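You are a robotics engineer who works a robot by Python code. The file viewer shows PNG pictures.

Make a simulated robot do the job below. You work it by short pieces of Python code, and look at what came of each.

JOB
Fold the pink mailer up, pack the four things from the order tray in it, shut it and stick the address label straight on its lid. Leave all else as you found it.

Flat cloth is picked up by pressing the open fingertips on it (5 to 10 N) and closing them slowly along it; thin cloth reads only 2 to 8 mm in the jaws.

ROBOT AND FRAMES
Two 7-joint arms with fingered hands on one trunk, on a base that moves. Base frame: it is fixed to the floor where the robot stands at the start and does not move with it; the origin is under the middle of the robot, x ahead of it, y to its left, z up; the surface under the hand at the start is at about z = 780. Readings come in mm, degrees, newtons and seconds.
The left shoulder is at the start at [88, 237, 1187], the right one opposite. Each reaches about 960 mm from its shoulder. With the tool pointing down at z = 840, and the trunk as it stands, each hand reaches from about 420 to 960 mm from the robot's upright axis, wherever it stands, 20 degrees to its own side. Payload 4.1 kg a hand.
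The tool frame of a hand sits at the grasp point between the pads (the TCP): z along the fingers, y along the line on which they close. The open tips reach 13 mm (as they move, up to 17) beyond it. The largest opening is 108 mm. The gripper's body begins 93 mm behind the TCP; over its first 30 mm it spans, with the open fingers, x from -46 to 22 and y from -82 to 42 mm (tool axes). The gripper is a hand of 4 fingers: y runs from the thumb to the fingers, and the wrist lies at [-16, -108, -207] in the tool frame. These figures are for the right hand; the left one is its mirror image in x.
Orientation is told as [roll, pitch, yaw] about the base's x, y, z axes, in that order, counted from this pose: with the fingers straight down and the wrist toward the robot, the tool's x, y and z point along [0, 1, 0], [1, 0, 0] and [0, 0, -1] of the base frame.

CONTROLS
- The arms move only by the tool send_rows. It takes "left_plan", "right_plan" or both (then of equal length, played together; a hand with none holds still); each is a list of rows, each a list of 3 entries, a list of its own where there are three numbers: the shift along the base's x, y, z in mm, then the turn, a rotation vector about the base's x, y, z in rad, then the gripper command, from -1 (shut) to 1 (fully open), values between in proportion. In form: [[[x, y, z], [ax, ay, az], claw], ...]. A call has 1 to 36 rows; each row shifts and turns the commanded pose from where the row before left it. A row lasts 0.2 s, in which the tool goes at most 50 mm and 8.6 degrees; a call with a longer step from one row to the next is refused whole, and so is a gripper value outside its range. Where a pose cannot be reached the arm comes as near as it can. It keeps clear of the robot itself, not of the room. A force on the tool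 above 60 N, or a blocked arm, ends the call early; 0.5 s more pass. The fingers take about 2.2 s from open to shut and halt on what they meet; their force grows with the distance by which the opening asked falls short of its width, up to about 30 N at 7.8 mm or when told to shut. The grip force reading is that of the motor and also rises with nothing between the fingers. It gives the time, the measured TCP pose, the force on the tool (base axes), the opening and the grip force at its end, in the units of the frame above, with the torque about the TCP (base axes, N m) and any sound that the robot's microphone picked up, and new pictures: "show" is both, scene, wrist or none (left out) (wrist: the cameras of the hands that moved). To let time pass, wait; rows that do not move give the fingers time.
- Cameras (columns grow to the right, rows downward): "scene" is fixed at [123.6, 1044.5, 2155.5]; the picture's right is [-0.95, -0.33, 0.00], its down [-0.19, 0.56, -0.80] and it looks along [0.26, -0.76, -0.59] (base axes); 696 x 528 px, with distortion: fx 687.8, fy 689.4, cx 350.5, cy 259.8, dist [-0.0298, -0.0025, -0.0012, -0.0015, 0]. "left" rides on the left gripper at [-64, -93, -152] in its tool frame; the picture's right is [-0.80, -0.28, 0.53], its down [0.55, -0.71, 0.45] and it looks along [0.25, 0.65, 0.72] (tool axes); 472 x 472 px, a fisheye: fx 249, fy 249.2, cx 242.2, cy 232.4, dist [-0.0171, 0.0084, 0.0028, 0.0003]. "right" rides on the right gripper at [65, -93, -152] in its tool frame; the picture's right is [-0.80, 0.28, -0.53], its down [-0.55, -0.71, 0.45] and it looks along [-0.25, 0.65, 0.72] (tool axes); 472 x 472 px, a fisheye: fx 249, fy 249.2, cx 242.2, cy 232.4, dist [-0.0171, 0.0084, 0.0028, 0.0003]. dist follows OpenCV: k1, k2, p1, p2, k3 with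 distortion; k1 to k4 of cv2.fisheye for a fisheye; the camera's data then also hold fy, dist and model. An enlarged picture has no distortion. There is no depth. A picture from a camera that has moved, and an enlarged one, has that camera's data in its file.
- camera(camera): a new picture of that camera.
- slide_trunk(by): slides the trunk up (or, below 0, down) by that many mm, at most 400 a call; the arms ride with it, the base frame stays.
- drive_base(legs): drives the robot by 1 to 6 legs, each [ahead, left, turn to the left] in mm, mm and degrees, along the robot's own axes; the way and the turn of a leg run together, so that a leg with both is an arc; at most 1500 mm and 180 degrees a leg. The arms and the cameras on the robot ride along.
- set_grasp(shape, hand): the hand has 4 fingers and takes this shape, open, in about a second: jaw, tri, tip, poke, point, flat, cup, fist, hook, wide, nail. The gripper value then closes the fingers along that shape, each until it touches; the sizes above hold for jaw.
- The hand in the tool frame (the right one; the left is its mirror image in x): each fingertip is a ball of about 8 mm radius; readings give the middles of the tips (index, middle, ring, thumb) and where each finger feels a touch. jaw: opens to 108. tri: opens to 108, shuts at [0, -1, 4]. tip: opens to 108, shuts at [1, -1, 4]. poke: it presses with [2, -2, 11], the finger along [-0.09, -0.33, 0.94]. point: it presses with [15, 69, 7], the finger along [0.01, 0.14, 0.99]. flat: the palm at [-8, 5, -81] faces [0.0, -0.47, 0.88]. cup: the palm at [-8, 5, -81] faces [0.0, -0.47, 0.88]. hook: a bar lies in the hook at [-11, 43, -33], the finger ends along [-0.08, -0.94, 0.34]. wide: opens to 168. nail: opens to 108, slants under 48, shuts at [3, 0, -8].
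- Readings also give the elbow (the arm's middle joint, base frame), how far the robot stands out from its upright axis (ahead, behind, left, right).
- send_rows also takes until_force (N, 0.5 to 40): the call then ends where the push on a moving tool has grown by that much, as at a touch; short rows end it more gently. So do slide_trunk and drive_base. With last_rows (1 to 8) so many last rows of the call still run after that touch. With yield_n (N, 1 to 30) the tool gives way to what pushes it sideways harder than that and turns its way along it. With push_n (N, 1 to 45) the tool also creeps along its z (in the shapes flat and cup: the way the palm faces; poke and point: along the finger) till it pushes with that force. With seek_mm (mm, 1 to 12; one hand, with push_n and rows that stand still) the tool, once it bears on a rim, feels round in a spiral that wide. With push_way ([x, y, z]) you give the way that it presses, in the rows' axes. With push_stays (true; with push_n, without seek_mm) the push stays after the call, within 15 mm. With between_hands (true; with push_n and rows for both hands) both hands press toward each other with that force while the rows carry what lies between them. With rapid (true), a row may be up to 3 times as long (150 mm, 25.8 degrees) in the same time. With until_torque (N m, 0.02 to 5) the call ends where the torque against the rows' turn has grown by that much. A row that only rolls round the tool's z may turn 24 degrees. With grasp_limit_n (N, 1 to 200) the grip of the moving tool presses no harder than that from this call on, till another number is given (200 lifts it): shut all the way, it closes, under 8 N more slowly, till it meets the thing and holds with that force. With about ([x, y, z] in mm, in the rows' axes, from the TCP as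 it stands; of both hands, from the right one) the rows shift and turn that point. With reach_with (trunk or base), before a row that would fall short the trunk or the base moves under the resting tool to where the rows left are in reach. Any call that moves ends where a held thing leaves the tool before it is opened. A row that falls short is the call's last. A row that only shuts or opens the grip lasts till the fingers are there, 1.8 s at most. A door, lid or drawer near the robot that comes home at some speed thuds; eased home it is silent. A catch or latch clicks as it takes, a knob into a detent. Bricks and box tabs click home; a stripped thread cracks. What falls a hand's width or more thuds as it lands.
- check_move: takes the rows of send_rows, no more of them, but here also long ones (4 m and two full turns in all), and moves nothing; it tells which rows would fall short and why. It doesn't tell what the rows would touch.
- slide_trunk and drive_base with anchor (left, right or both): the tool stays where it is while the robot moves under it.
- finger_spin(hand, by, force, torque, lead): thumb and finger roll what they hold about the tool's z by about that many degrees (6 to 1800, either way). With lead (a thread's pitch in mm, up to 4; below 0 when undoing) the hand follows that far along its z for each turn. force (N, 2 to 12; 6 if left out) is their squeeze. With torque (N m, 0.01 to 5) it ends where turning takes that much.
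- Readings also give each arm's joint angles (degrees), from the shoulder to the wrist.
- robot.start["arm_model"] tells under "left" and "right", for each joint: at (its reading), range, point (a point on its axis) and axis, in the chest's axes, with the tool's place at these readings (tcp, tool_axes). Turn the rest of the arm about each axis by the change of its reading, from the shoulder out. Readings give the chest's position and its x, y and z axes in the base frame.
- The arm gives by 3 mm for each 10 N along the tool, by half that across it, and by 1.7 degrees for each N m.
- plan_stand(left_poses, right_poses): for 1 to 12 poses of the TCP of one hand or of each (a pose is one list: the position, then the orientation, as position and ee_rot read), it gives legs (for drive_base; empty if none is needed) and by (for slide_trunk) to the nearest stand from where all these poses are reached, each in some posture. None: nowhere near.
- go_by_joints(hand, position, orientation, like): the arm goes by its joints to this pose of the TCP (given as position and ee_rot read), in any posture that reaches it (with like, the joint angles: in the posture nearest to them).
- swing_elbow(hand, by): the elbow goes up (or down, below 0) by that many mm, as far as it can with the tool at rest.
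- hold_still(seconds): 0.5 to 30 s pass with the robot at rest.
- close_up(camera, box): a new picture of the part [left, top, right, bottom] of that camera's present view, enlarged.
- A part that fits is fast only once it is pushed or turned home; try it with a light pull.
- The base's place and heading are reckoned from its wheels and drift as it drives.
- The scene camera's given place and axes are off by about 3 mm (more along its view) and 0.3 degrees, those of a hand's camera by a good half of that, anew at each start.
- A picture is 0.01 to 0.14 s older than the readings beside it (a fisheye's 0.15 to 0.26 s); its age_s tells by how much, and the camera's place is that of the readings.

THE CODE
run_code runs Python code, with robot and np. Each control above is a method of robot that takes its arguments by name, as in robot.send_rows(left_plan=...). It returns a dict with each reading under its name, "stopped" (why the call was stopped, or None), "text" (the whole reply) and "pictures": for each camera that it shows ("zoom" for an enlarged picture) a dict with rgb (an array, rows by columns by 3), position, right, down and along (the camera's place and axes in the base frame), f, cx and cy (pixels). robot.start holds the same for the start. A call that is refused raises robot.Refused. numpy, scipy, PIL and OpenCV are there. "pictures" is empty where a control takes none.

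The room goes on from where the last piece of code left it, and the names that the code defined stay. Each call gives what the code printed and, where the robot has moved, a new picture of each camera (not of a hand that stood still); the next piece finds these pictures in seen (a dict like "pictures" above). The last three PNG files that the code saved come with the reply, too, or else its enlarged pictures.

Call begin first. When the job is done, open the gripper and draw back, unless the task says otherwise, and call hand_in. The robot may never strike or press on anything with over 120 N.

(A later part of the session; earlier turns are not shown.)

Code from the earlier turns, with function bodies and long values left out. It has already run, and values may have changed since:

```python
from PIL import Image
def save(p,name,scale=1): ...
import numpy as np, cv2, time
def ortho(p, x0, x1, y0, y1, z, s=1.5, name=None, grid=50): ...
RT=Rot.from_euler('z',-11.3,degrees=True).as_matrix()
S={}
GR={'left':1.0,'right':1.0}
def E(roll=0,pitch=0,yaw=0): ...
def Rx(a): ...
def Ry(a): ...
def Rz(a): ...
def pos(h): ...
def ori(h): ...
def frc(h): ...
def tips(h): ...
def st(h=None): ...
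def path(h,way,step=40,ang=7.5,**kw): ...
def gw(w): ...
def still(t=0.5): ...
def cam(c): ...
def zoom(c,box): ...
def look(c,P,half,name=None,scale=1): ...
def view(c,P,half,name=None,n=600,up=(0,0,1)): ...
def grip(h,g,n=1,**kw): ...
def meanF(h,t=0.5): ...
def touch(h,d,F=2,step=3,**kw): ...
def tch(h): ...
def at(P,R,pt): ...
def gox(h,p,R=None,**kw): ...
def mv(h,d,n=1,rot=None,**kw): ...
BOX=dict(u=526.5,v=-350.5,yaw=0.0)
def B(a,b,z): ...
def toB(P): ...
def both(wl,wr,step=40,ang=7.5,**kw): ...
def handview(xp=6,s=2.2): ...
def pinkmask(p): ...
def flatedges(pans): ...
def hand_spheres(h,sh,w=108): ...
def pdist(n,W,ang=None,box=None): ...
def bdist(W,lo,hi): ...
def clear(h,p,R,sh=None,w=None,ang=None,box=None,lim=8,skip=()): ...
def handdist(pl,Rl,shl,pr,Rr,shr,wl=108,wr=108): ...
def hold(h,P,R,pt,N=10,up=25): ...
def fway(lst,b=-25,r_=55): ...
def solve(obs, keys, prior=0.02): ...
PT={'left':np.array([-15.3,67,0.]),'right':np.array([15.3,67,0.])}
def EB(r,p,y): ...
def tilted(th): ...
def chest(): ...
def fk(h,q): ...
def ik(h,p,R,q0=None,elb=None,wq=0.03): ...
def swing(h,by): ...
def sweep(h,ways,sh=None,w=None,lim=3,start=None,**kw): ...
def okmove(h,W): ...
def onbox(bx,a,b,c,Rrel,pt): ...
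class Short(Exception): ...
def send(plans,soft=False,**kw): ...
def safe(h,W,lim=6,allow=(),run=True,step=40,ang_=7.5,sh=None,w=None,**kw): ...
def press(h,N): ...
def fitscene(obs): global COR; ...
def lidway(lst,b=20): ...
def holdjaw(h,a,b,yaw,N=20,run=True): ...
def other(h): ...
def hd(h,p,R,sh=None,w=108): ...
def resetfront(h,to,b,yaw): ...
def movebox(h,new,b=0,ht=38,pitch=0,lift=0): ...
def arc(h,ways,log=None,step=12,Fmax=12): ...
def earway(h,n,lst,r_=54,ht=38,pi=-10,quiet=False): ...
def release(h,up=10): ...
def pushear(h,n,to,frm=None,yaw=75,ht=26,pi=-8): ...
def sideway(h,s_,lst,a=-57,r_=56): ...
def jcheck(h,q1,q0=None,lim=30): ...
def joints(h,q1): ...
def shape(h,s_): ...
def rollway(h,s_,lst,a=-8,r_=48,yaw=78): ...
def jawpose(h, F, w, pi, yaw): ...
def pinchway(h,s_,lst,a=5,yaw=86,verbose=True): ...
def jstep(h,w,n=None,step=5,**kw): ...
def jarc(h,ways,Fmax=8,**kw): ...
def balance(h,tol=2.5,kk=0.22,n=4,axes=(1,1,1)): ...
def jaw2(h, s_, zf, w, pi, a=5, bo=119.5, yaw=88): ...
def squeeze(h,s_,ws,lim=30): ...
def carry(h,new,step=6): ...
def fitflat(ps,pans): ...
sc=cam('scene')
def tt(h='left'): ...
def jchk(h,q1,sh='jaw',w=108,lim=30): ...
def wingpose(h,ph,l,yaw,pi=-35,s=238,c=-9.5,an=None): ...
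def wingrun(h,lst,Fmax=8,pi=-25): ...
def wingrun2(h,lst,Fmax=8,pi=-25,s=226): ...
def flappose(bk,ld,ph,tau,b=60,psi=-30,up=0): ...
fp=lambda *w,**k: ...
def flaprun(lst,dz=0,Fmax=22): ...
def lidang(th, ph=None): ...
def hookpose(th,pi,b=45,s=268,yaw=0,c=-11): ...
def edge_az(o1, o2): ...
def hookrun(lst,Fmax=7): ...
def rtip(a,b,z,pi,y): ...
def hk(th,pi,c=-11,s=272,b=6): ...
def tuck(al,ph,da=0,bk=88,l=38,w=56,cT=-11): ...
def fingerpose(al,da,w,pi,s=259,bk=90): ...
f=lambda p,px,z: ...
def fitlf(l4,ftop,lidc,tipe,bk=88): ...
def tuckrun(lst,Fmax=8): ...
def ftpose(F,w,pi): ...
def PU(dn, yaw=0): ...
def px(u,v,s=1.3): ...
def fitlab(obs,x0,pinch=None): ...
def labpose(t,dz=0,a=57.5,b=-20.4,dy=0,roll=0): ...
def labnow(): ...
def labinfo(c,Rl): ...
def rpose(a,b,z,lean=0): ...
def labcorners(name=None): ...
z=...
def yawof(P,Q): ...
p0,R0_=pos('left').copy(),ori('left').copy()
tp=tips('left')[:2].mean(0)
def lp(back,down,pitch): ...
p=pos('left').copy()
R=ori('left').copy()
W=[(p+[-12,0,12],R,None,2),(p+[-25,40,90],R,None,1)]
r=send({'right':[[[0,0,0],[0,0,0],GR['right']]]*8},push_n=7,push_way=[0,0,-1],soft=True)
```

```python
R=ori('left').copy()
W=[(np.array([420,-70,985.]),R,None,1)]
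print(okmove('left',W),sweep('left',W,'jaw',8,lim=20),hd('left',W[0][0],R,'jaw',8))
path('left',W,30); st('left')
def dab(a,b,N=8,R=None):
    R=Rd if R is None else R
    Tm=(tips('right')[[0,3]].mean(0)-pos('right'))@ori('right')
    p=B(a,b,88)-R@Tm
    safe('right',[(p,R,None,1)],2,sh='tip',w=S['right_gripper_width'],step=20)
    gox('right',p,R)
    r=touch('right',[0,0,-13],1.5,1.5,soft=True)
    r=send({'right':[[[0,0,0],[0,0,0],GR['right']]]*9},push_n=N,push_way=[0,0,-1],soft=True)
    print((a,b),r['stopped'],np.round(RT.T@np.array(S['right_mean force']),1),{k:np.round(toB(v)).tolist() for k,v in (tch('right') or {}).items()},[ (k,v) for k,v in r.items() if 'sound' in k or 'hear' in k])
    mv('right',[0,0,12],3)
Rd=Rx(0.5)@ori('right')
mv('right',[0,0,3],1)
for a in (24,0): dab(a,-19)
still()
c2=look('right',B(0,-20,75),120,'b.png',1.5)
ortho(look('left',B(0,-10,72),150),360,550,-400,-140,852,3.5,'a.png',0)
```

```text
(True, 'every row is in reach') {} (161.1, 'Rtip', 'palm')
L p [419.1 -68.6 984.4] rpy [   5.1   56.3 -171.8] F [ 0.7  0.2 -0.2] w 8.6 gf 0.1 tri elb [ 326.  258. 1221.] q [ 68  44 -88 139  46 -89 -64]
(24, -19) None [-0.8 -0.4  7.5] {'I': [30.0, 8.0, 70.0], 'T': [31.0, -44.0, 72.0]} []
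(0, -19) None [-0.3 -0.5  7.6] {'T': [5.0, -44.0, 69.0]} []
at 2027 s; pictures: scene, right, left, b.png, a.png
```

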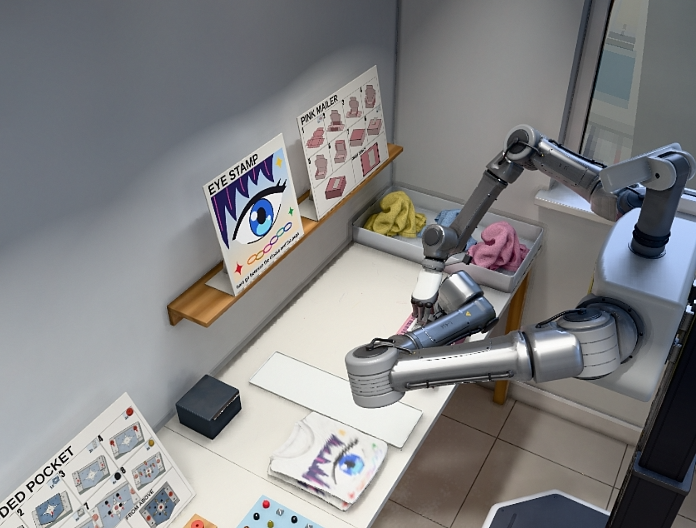

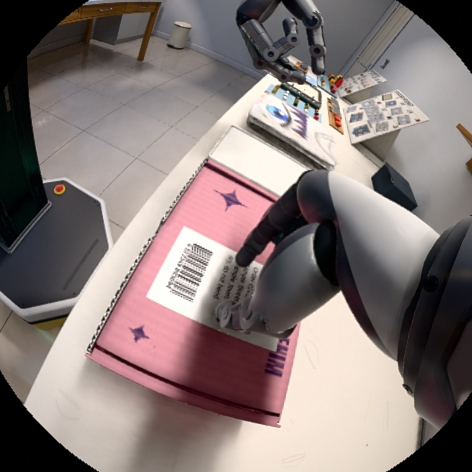

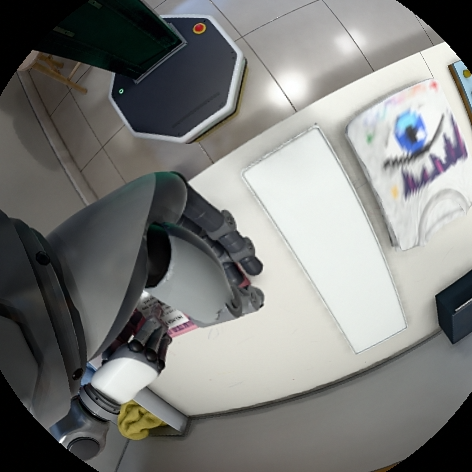

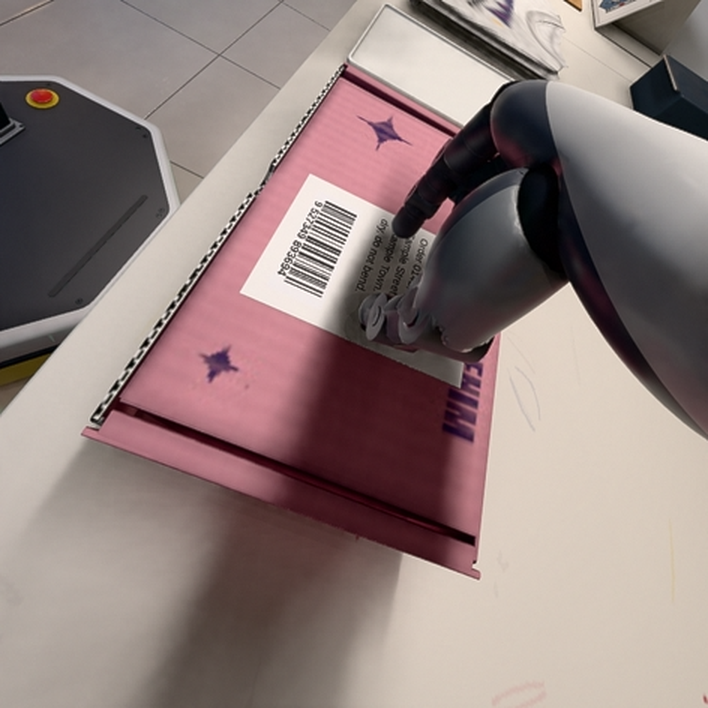

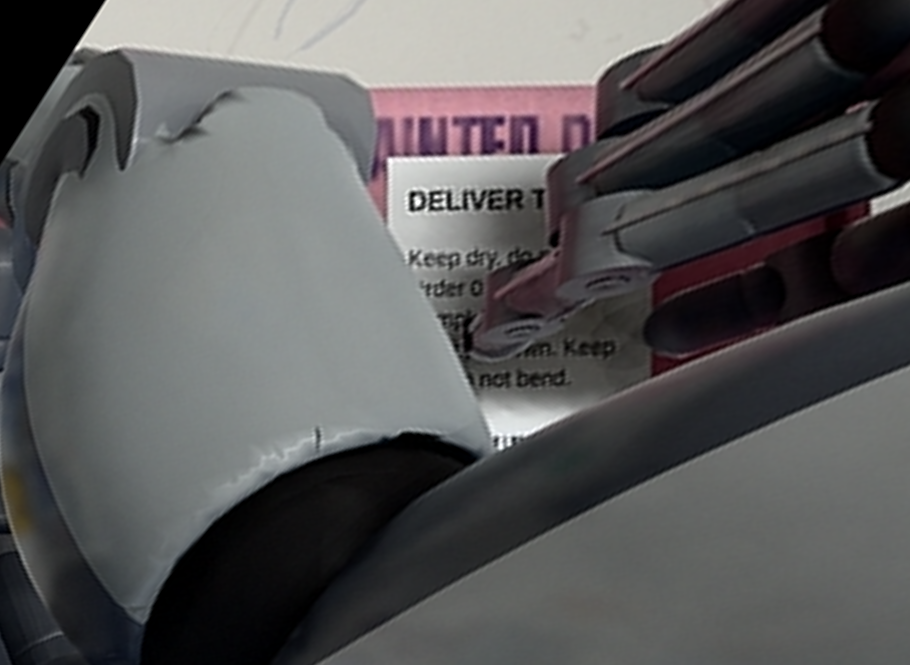

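```python
Rd=Rx(-0.4)@Rd
for a in (-28,-53): dab(a,-19)
mv('right',[0,0,6],1)
grip('right',gw(2),3); still(); st('right'); print(np.round(toB(tips('right')),1))
for a,b in ((-50,-19),(-25,-19),(-5,-19)): dab(a,b,10)
still()
c2=look('right',B(0,-20,75),120,'b.png',1.5)
```

```text
(-28, -19) None [-0.7 -0.7  7.7] {'I': [-22.0, 8.0, 70.0], 'T': [-22.0, -46.0, 69.0]} []
(-53, -19) None [-0.3 -1.   7.4] {'I': [-49.0, 10.0, 68.0], 'T': [-48.0, -45.0, 69.0]} []
R p [ 397.1 -288.   876.1] rpy [ 8.   0.3 89.6] F [0.3 0.5 0.2] w 0.0 gf 12.1 tip elb [ 326. -600. 1323.] q [  84   54 -129  103  -12   18   79]
[[-57.6 -13.   91.8]
 [-37.4 -21.5 150.6]
 [-17.7 -25.4 156.5]
 [-55.7 -23.8  92.5]]
(-50, -19) None [-0.7 -1.   9.4] {'T': [-47.0, -28.0, 69.0]} []
(-25, -19) None [-0.5 -1.7  9.4] {'T': [-20.0, -25.0, 71.0]} []
(-5, -19) None [-0.7 -0.7  9.4] {'T': [-3.0, -23.0, 72.0]} []
at 2068 s; pictures: scene, right, b.png
```

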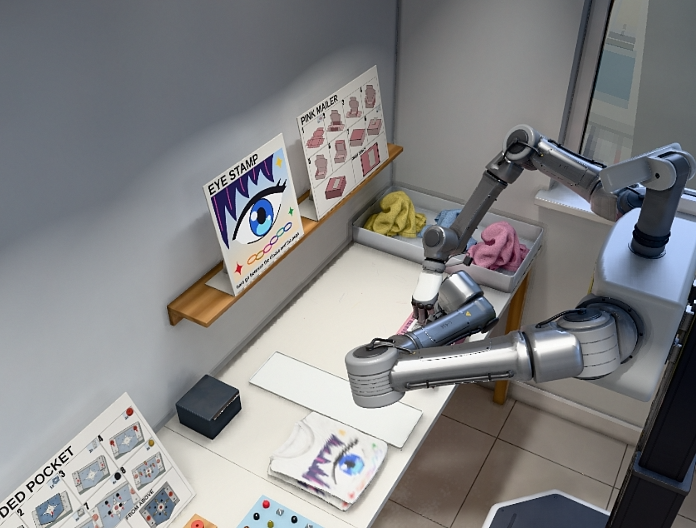

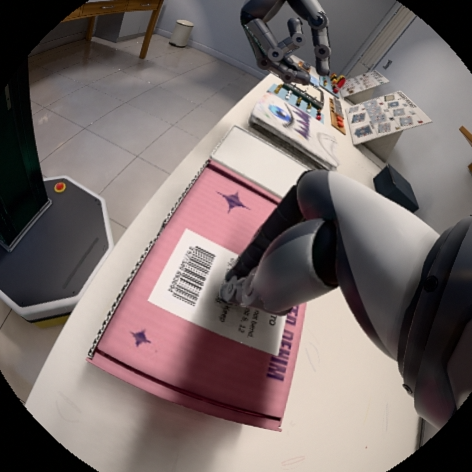

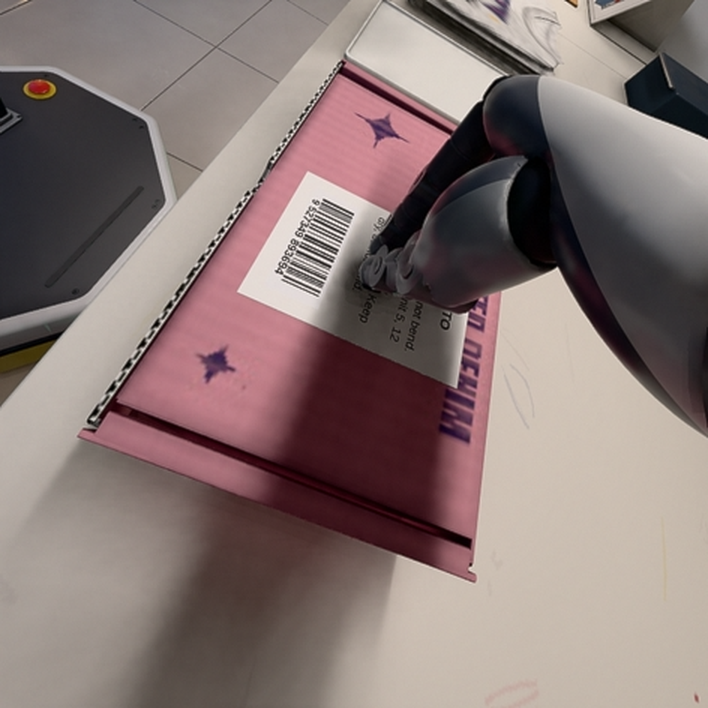

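```python
for a,b in ((20,-19),(45,-19),(45,-44),(45,12),(-3,12),(-52,12),(-52,-44)): dab(a,b,10)
mv('right',[10,0,25],2); still(); st('right')
ortho(look('right',B(0,-10,72),150),360,550,-400,-140,851,3.5,'c.png',0)
```

```text
(20, -19) None [-0.5 -1.6  9.3] {'T': [23.0, -24.0, 73.0]} []
(45, -19) None [-0.7 -1.7  9.4] {'T': [50.0, -30.0, 74.0]} []
(45, -44) None [-1.2 -1.6  8.8] {} []
(45, 12) None [-1.3 -2.2  9.3] {} []
(-3, 12) None [-1.3 -2.4  9.4] {} []
(-52, 12) None [-0.5 -1.9  9.2] {'T': [-48.0, 6.0, 73.0]} []
(-52, -44) None [-0.8 -1.8  9.4] {'T': [-48.0, -55.0, 70.0]} []
R p [ 411.6 -313.1  893.6] rpy [ 8.1  0.4 89.7] F [-0.6 -0.3  0.4] w 0.0 gf 12.3 tip elb [ 314. -615. 1338.] q [  85   57 -129  101  -13   23   80]
at 2126 s; pictures: scene, right, c.png
```

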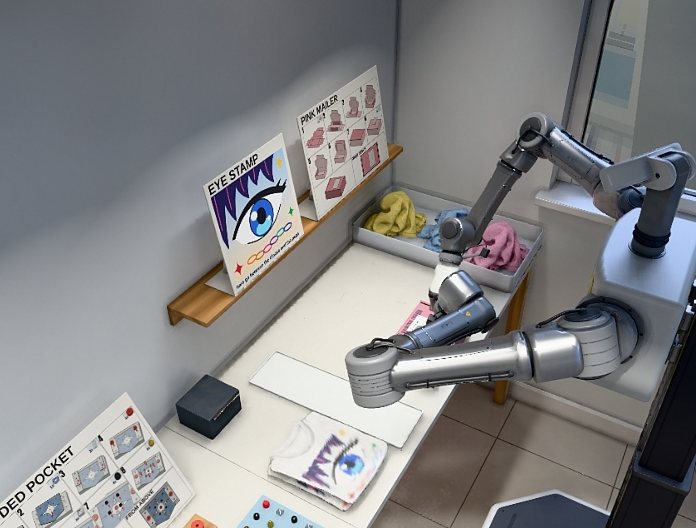

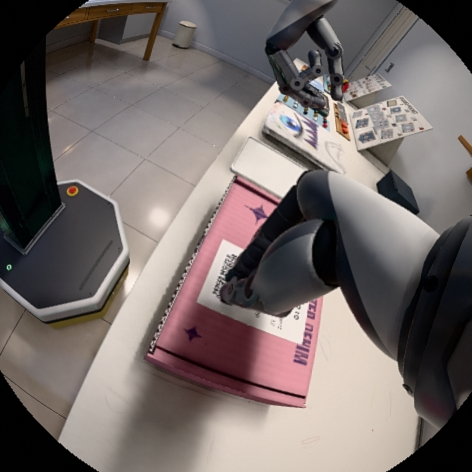

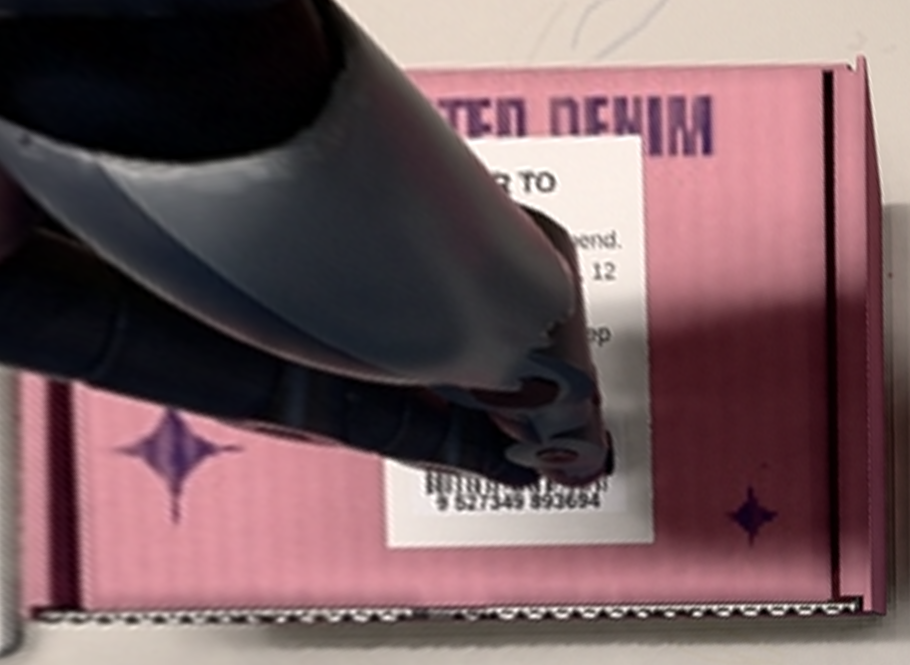

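```python
Tm=(tips('right')[[0,3]].mean(0)-pos('right'))@ori('right')
pv=B(30,-19,110)-Rd@Tm
gox('right',pv,Rd,step=20); still()
im0=ortho(look('right',B(0,-40,72),110),360,550,-400,-230,851,4,None,0)
gox('right',B(-3,-16,88)-Rd@Tm,Rd,step=15)
touch('right',[0,0,-13],1.2,1.0,soft=True)
d=list(map(float,RT@np.array([0,-0.6,0])))
r=send({'right':[[[0,0,0],[0,0,0],GR['right']]]*3},push_n=2,push_way=[0,0,-1],soft=True); print(np.round(frc('right'),1),np.round(pos('right'),1))
for k in range(2):
    r=send({'right':[[d,[0,0,0],GR['right']]]*6},push_n=2,push_way=[0,0,-1],soft=True); print(np.round(frc('right'),1),np.round(pos('right'),1),tch('right'))
mv('right',[0,0,12],3)
gox('right',pv,Rd,step=20); still()
im1=ortho(look('right',B(0,-40,72),110),360,550,-400,-230,851,4,None,0)
Image.fromarray(np.hstack([im0,im1])).save('a.png')
```

```text
[0.7 0.6 3. ] [ 453.6 -284.   862.9]
[-0.2 -0.   2.6] [ 454.2 -286.4  863.9] None
[-0.8  1.1  2.2] [ 453.3 -289.9  863.2] None
at 2144 s; pictures: scene, right, a.png
```

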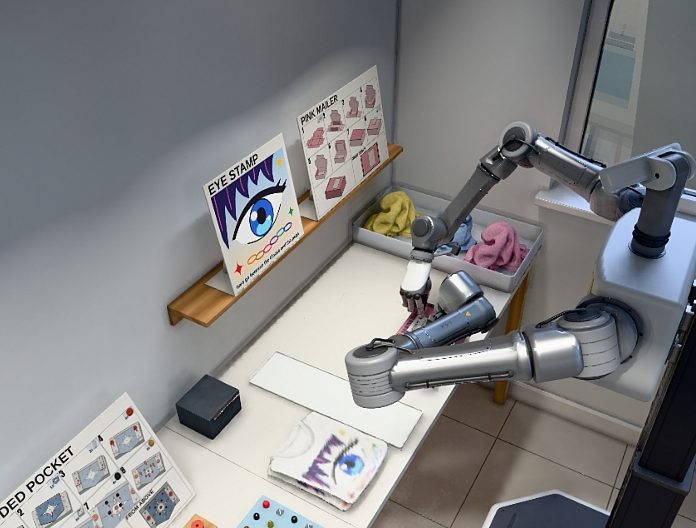

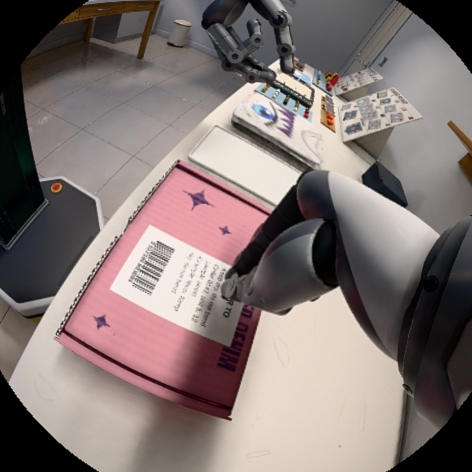

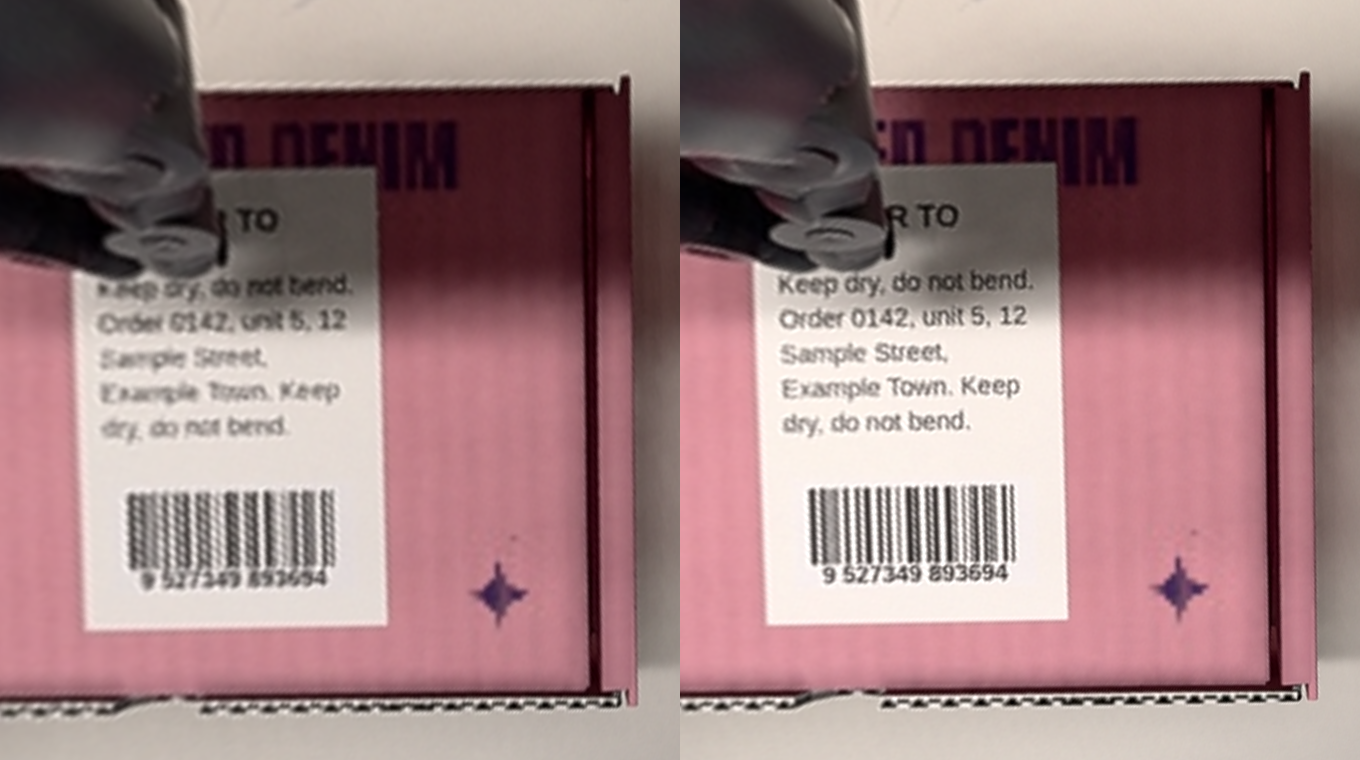

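```python
mv('right',[0,-40,70],3)
shape('right','point'); st('right'); print(PT, (tips('right')[0]-pos('right'))@ori('right'))
for pit in (-20,-30,-40):
    R=EB(0,pit,60); p=at(B(0,-19,80),R,PT); q,e,P=ik('right',p,R)
    print(pit,clear('right',p,R,'point',lim=25),np.round(q),round(e,1),np.round(P[3]),hd('right',p,R,'point'))
    Ps,rs,nm=hand_spheres('right','point',108); W_=p+Ps@R.T; zz=W_[:,2]-rs; o=np.argsort(zz)[:5]; print([(nm[i],round(zz[i]-852,1)) for i in o])
```

```text
R p [ 482.7 -324.7  963.6] rpy [ 8.2 -0.1 89.8] F [ 0.7  0.9 -0.1] w 0.0 gf 0.1 point elb [ 318. -599. 1375.] q [  92   56 -129   91  -10   37   82]
{'left': array([-15.3,  67. ,   0. ]), 'right': array([15.3, 67. ,  0. ])} [14.7 66.7  1.5]
Traceback (most recent call last):
  File "code255", line 5, in <module>
    R=EB(0,pit,60); p=at(B(0,-19,80),R,PT); q,e,P=ik('right',p,R)
                      ~~^^^^^^^^^^^^^^^^^^
  File "code13", line 15, in at
    def at(P,R,pt): return np.array(P,float)-R@np.array(pt,float)
                                               ~~~~~~~~^^^^^^^^^^
TypeError: float() argument must be a string or a real number, not 'dict'
at 2149 s; pictures: scene, right
```

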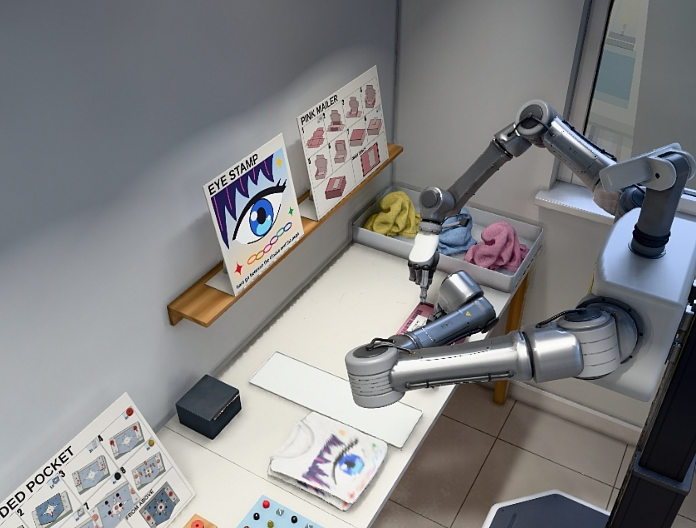

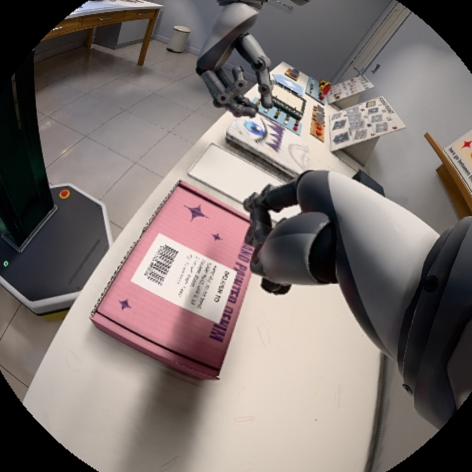

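```python
for pit in (-10,-20,-30):
    R=EB(0,pit,70); p=at(B(0,-19,80),R,PT['right']); q,e,P=ik('right',p,R)
    print(pit,clear('right',p,R,'point',lim=25),np.round(q),round(e,1),np.round(P[3]),hd('right',p,R,'point'))
    Ps,rs,nm=hand_spheres('right','point',108); W_=p+Ps@R.T; zz=W_[:,2]-rs; o=np.argsort(zz)[:6]; print([(nm[i],round(zz[i]-852,1)) for i in o])
print(np.round((tips('right')-pos('right'))@ori('right'),1))
```

```text
-10 {'lid': ('Itip', 1.8)} [  56.   66. -102.  100.  -11.   11.   70.] 0.0 [ 229. -696. 1234.] (204.8, 'R2', 'I2')
[('Itip', np.float64(0.8)), ('Itip', np.float64(3.6)), ('Itip', np.float64(6.4)), ('I3', np.float64(9.2)), ('I3', np.float64(12.0)), ('I3', np.float64(14.8))]
-20 {'lid': ('Itip', 1.8), 'feR': ('T2', 22.4), 'sideR': ('T2', 17.3), 'brR': ('T2', 15.0), 'inR': ('T2', 15.0), 'wR': ('T2', 17.3)} [ 42.  65. -87.  97.  -4.  17.  55.] 0.1 [ 189. -706. 1180.] (207.3, 'R2', 'I2')
[('Itip', np.float64(0.8)), ('Itip', np.float64(3.5)), ('Itip', np.float64(6.3)), ('T2', np.float64(8.7)), ('I3', np.float64(9.0)), ('T3', np.float64(10.0))]
-30 {'lid': ('T2', -1.0), 'feR': ('T1', 5.4), 'beR': ('R2', 18.9), 'sideR': ('T1', -0.2), 'brR': ('T2', -1.0), 'inR': ('T2', -1.0), 'wR': ('T2', 2.1)} [ 33.  62. -80.  93.   6.  26.  41.] 0.1 [ 166. -701. 1140.] (209.8, 'R2', 'I2')
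[('T2', np.float64(-2.0)), ('T2', np.float64(-1.4)), ('T2', np.float64(-0.8)), ('T2', np.float64(-0.2)), ('T3', np.float64(-0.1)), ('T2', np.float64(0.4))]
[[ 14.7  66.7   1.5]
 [ -9.9  -8.4 -54. ]
 [-27.2 -11.4 -60.9]
 [ 12.1  36.2 -29.2]]
at 2149 s; pictures: none, as the robot has not moved
```

```python
Rq=EB(0,-13,75)
pv=at(B(0,-19,110),Rq,PT['right'])
safe('right',[(pv+[0,0,25],Rq,None,1),(pv,Rq,None,1)],8,step=25,ang_=5); gox('right',pv,Rq); still()
im0=ortho(look('right',B(0,-40,72),110),360,550,-400,-230,851,4,None,0)
gox('right',at(B(0,-22,87),Rq,PT['right']),Rq,step=12)
touch('right',[0,0,-13],1.0,1.0,soft=True); print(np.round(toB(tips('right')[0]),1),tch('right'))
d=list(map(float,RT@np.array([0,0.6,0])))
r=send({'right':[[[0,0,0],[0,0,0],GR['right']]]*3},push_n=1.5,push_way=[0,0,-1],soft=True); print(np.round(meanF('right'),1),np.round(pos('right'),1))
for k in range(2):
    r=send({'right':[[d,[0,0,0],GR['right']]]*6},push_n=1.5,push_way=[0,0,-1],soft=True); print(np.round(meanF('right'),1),np.round(pos('right'),1),tch('right'))
mv('right',[0,0,12],3)
gox('right',pv,Rq,step=20); still()
im1=ortho(look('right',B(0,-40,72),110),360,550,-400,-230,851,4,None,0)
Image.fromarray(np.hstack([im0,im1])).save('a.png')
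```

```text
[  1.6 -19.1  81.6] None
[-0.   0.1 -0. ] [ 451.9 -358.5  844.6]
[-0.  -0.7  1.1] [ 450.8 -356.2  841.5] {'I': [453.2, -286.9, 851.0]}
[ 0.2 -1.3  2.1] [ 450.1 -351.4  841.6] {'I': [451.3, -283.7, 851.1]}
at 2165 s; pictures: scene, right, a.png
```

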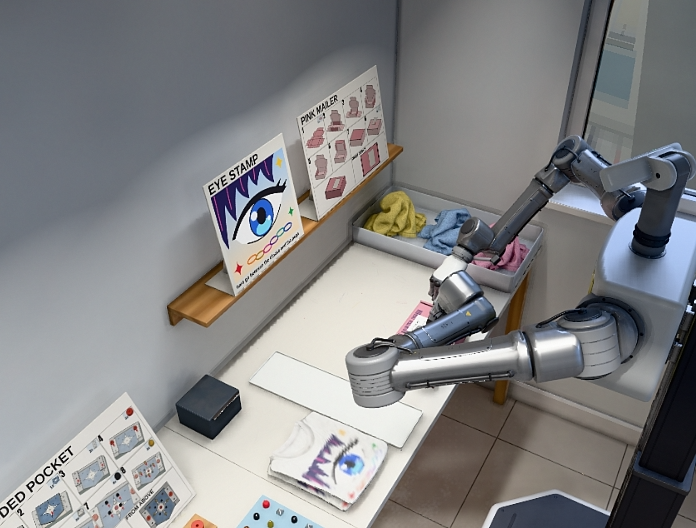

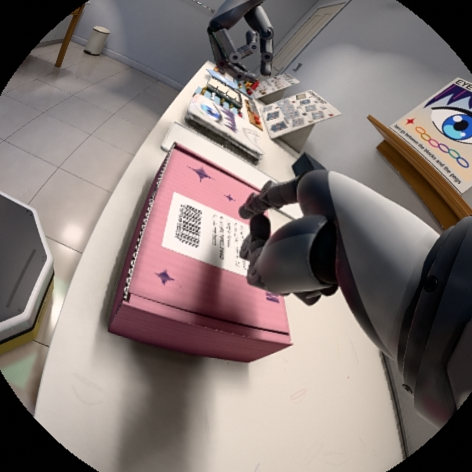

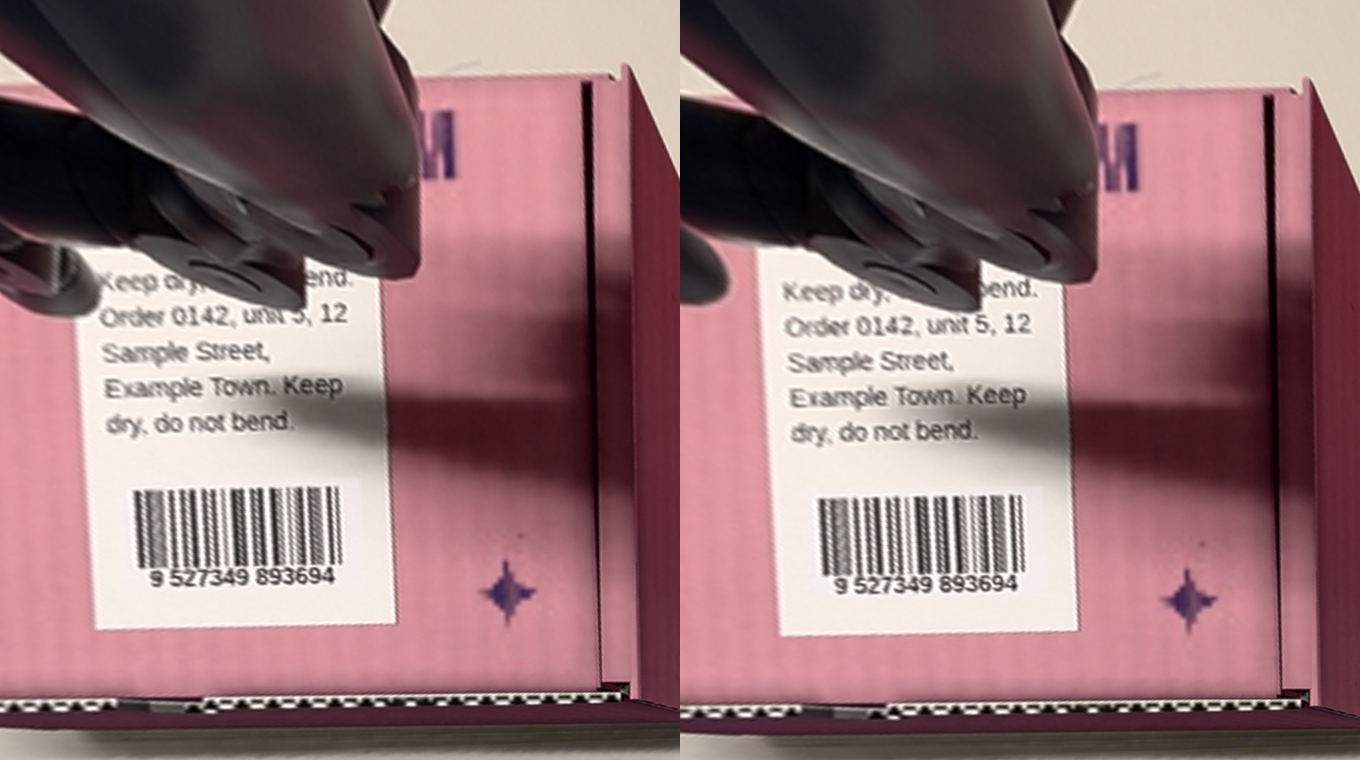

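```python
gox('right',at(B(0,-69,86),Rq,PT['right']),Rq,step=12)
r=send({'right':[[[0,0,0],[0,0,0],GR['right']]]*14},push_n=2,push_way=[0,0,-1],soft=True); print(np.round(meanF('right'),1),np.round(toB(tips('right')[0]),1),tch('right'))
d=list(map(float,RT@np.array([0,1.0,0])))
for k in range(5):
    r=send({'right':[[d,[0,0,0],GR['right']]]*4},push_n=2,push_way=[0,0,-1],soft=True); print(np.round(frc('right'),1),np.round(toB(tips('right')[0]),1),tch('right'))
mv('right',[0,0,12],3)
gox('right',pv,Rq,step=20); still()
im2=ortho(look('right',B(0,-40,72),110),360,550,-400,-230,851,4,None,0)
Image.fromarray(np.hstack([im1,im2])).save('a.png')
```

```text
[-0.1  0.2  1. ] [ -0.1 -69.9  77.2] {'I': [451.7, -338.8, 850.3]}
[-0.2 -0.5  1.4] [  0.5 -65.6  74. ] {'I': [451.6, -335.7, 847.8]}
[-0.7 -1.6  1.3] [  0.7 -59.9  75.1] {'I': [451.7, -329.8, 849.6]}
[ 0.5 -1.3  2.5] [  0.5 -56.7  74.7] {'I': [452.2, -327.3, 849.1]}
[-0.5 -0.8  2.3] [  1.6 -52.6  76.3] {'I': [452.5, -320.8, 850.5]}
[-0.  -1.4  3.1] [  0.3 -47.9  74.9] {'I': [452.2, -317.4, 848.9]}
at 2180 s; pictures: scene, a.png
```

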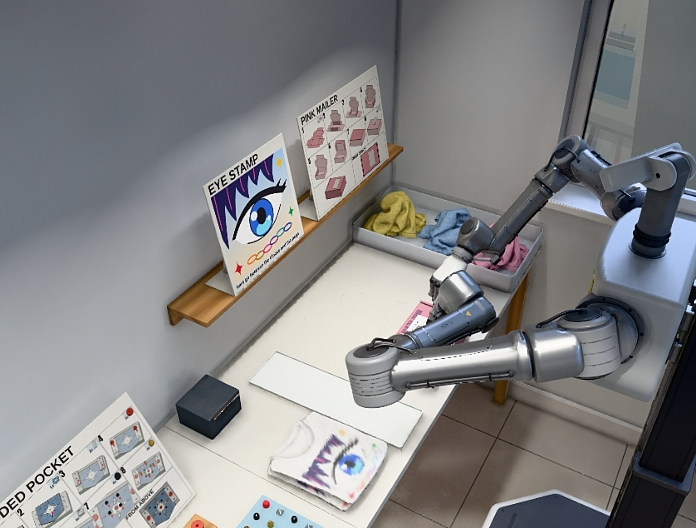

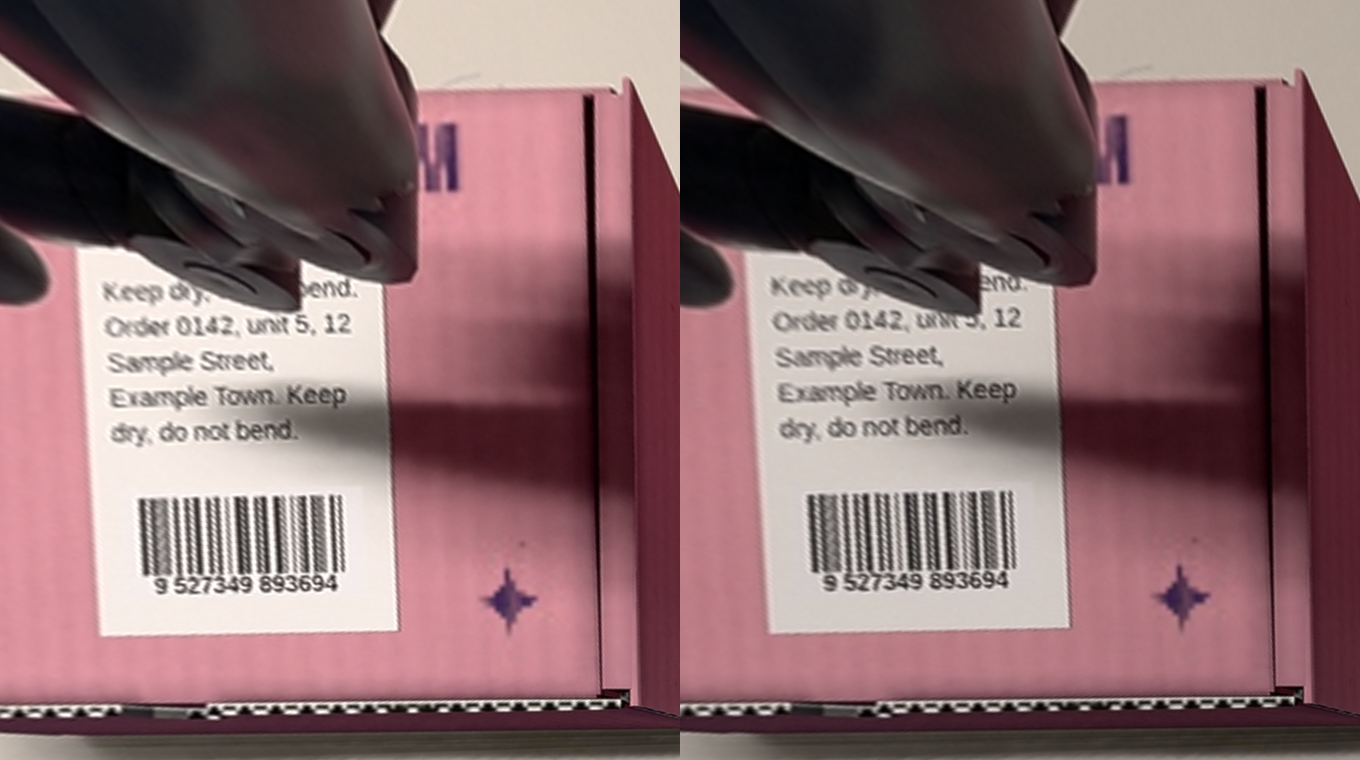

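```python
R1=E(0,-10,55)
safe('right',[(pos('right')+[0,-20,70],Rq,None,1),(np.array([540,-440,990.]),R1,None,1)],10,step=25,ang_=5)
shape('right','jaw'); grip('right',1,2); st('right')
shape('left','jaw'); grip('left',1,2); st('left')
still(1)
c2=view('right',B(0,0,50),140,'a.png',800)
ortho(look('right',B(0,0,72),160),350,560,-410,-130,851,3.2,'b.png',0)
```

```text
R p [ 539.1 -439.5  988.8] rpy [  0.1 -10.3  55.2] F [ 0.3  0.9 -0.1] w 104.9 gf 0.0 jaw elb [ 216. -707. 1352.] q [  78   77 -114  100   -2   15   81]
L p [418.7 -69.9 985.1] rpy [   5.    56.3 -171.9] F [ 0.1 -0.5 -0.1] w 105.3 gf 0.2 jaw elb [ 331.  258. 1223.] q [ 68  44 -88 139  46 -89 -65]
at 2186 s; pictures: scene, right, left, a.png, b.png
```

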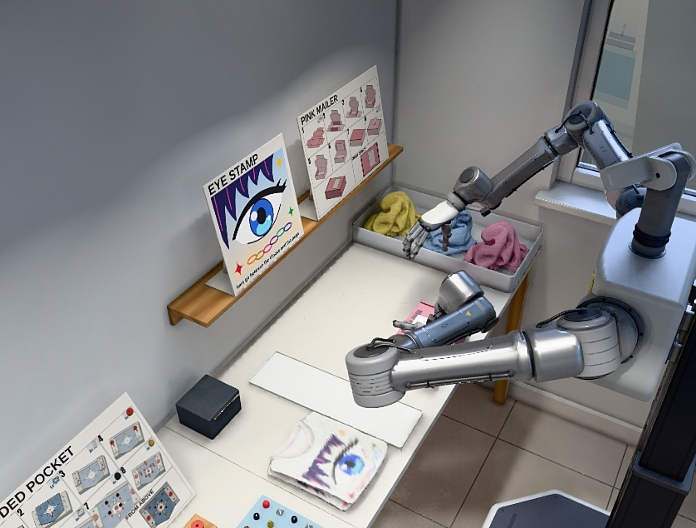

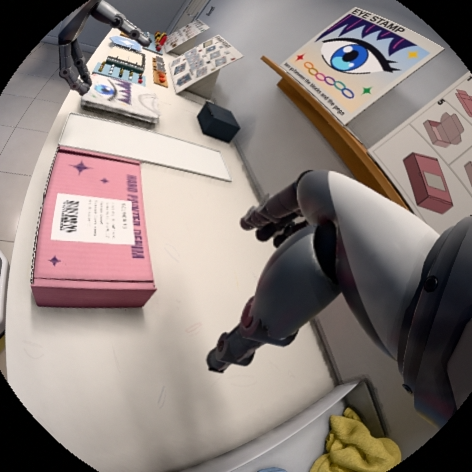

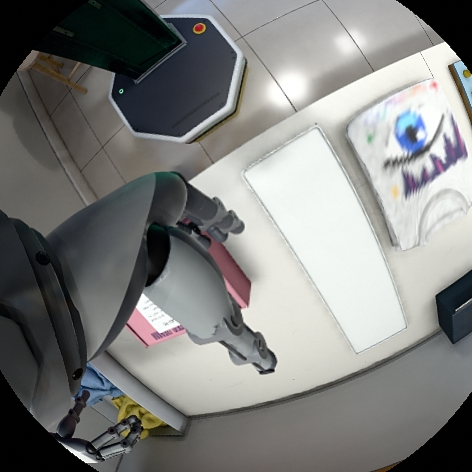

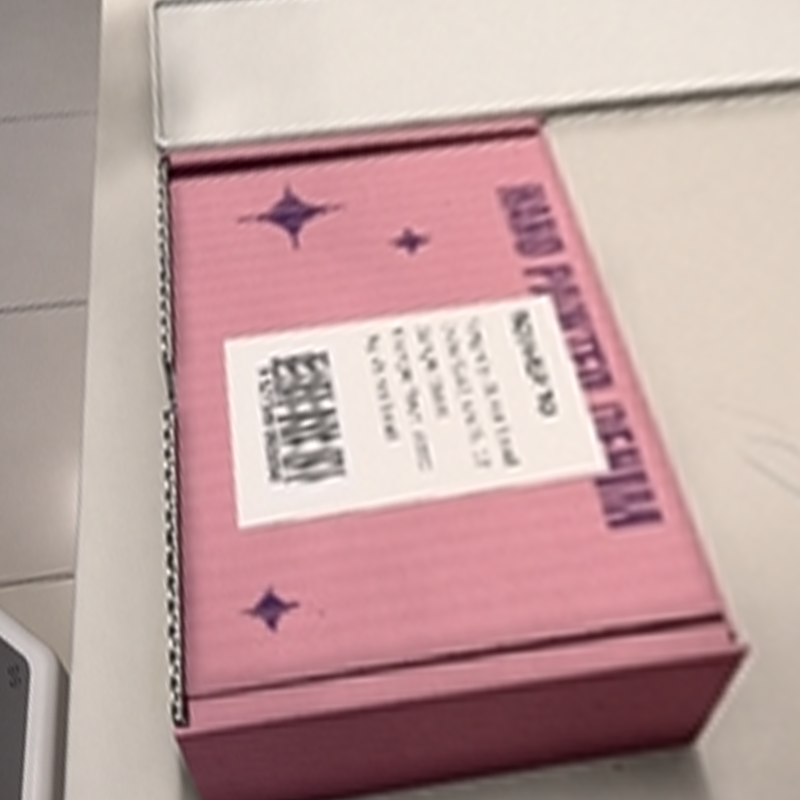

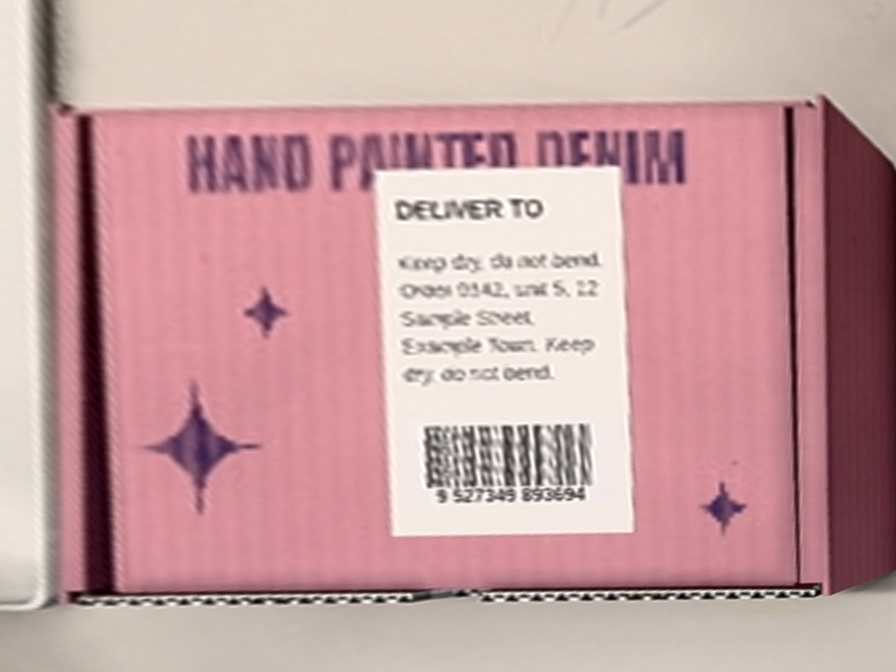

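```python
R=ori('left').copy()
W=[(np.array([400,130,1010.]),R,None,1)]
print(okmove('left',W),sweep('left',W,'jaw',108,lim=40))
q,e,P=ik('left',W[0][0],R); print(np.round(q),e,np.round(P))
safe('left',W,30,step=30); still(1); st('left')
sc=cam('scene')
Image.fromarray(np.hstack([robot.start['pictures']['scene']['rgb'],sc['rgb']])).save('a.png')
look('scene',B(0,0,50),150,'b.png',1.3)
z=zoom('scene',[290,60,400,225]); save(z,'c.png',1.6)
```

```text
(False, 'left hand would fall short: row 2 (row 2: joint 3, 4 at its end (1 is at the shoulder); short by 77.0 mm and 0.0 degrees; another posture of the arm reaches the last pose; with reach_with the robot looks for a place from which the rows are in reach)') {}
[  18.   44.  -24.  141.   45. -112. -119.] 29.592062333611878 [[ -18.   10. 1296.]
 [ -12.   83. 1297.]
 [  18.  162. 1218.]
 [ 119.  333. 1035.]
 [ 187.  257. 1077.]
 [ 325.  122. 1210.]
 [ 340.  120. 1157.]
 [ 424.  133.  998.]]
Traceback (most recent call last):
  File "code260", line 6, in <module>
    safe('left',W,30,step=30); still(1); st('left')
    ~~~~^^^^^^^^^^^^^^^^^^^^^
  File "code45", line 18, in safe
    if not o[0] or sw: raise Short(f'{o} {sw}')
                       ^^^^^^^^^^^^^^^^^^^^^^^^
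Short: (False, 'left hand would fall short: row 2 (row 2: joint 3, 4 at its end (1 is at the shoulder); short by 77.0 mm and 0.0 degrees; another posture of the arm reaches the last pose; with reach_with the robot looks for a place from which the rows are in reach)') {}
at 2186 s; pictures: scene
```

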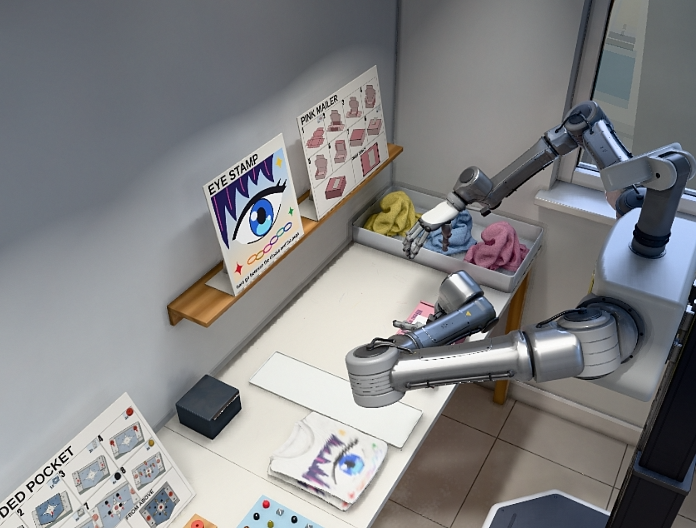

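```python
done=False
for tgt,R in ((np.array([520,170,1000.]),PU(20,10)),(np.array([540,150,1000.]),PU(20)),(np.array([560,120,990.]),PU(18))):
    W=[(tgt,R,None,1)]; o=okmove('left',W); sw=sweep('left',W,'jaw',108,lim=40); q,e,P=ik('left',tgt,R); print(o,sw,np.round(q),np.round(P[3]))
    if o[0] and not sw: done=True; break
if done:
    path('left',W,30,5); still(1); st('left')
sc=cam('scene')
Image.fromarray(np.hstack([robot.start['pictures']['scene']['rgb'],sc['rgb']])).save('a.png')
look('scene',B(0,0,50),150,'b.png',1.3)
z=zoom('scene',[290,60,400,225]); save(z,'c.png',1.6)
```

```text
(True, 'every row is in reach') {} [ 60.  74. -89. 131.  30. -67. -81.] [ 205.  405. 1284.]
L p [ 520.7  169.7 1000.9] rpy [  -0.4   69.8 -170.5] F [0.5 0.2 0.4] w 105.3 gf 0.0 jaw elb [ 200.  407. 1285.] q [ 59  74 -88 131  30 -67 -82]
at 2189 s; pictures: scene, left, a.png, b.png, c.png
```

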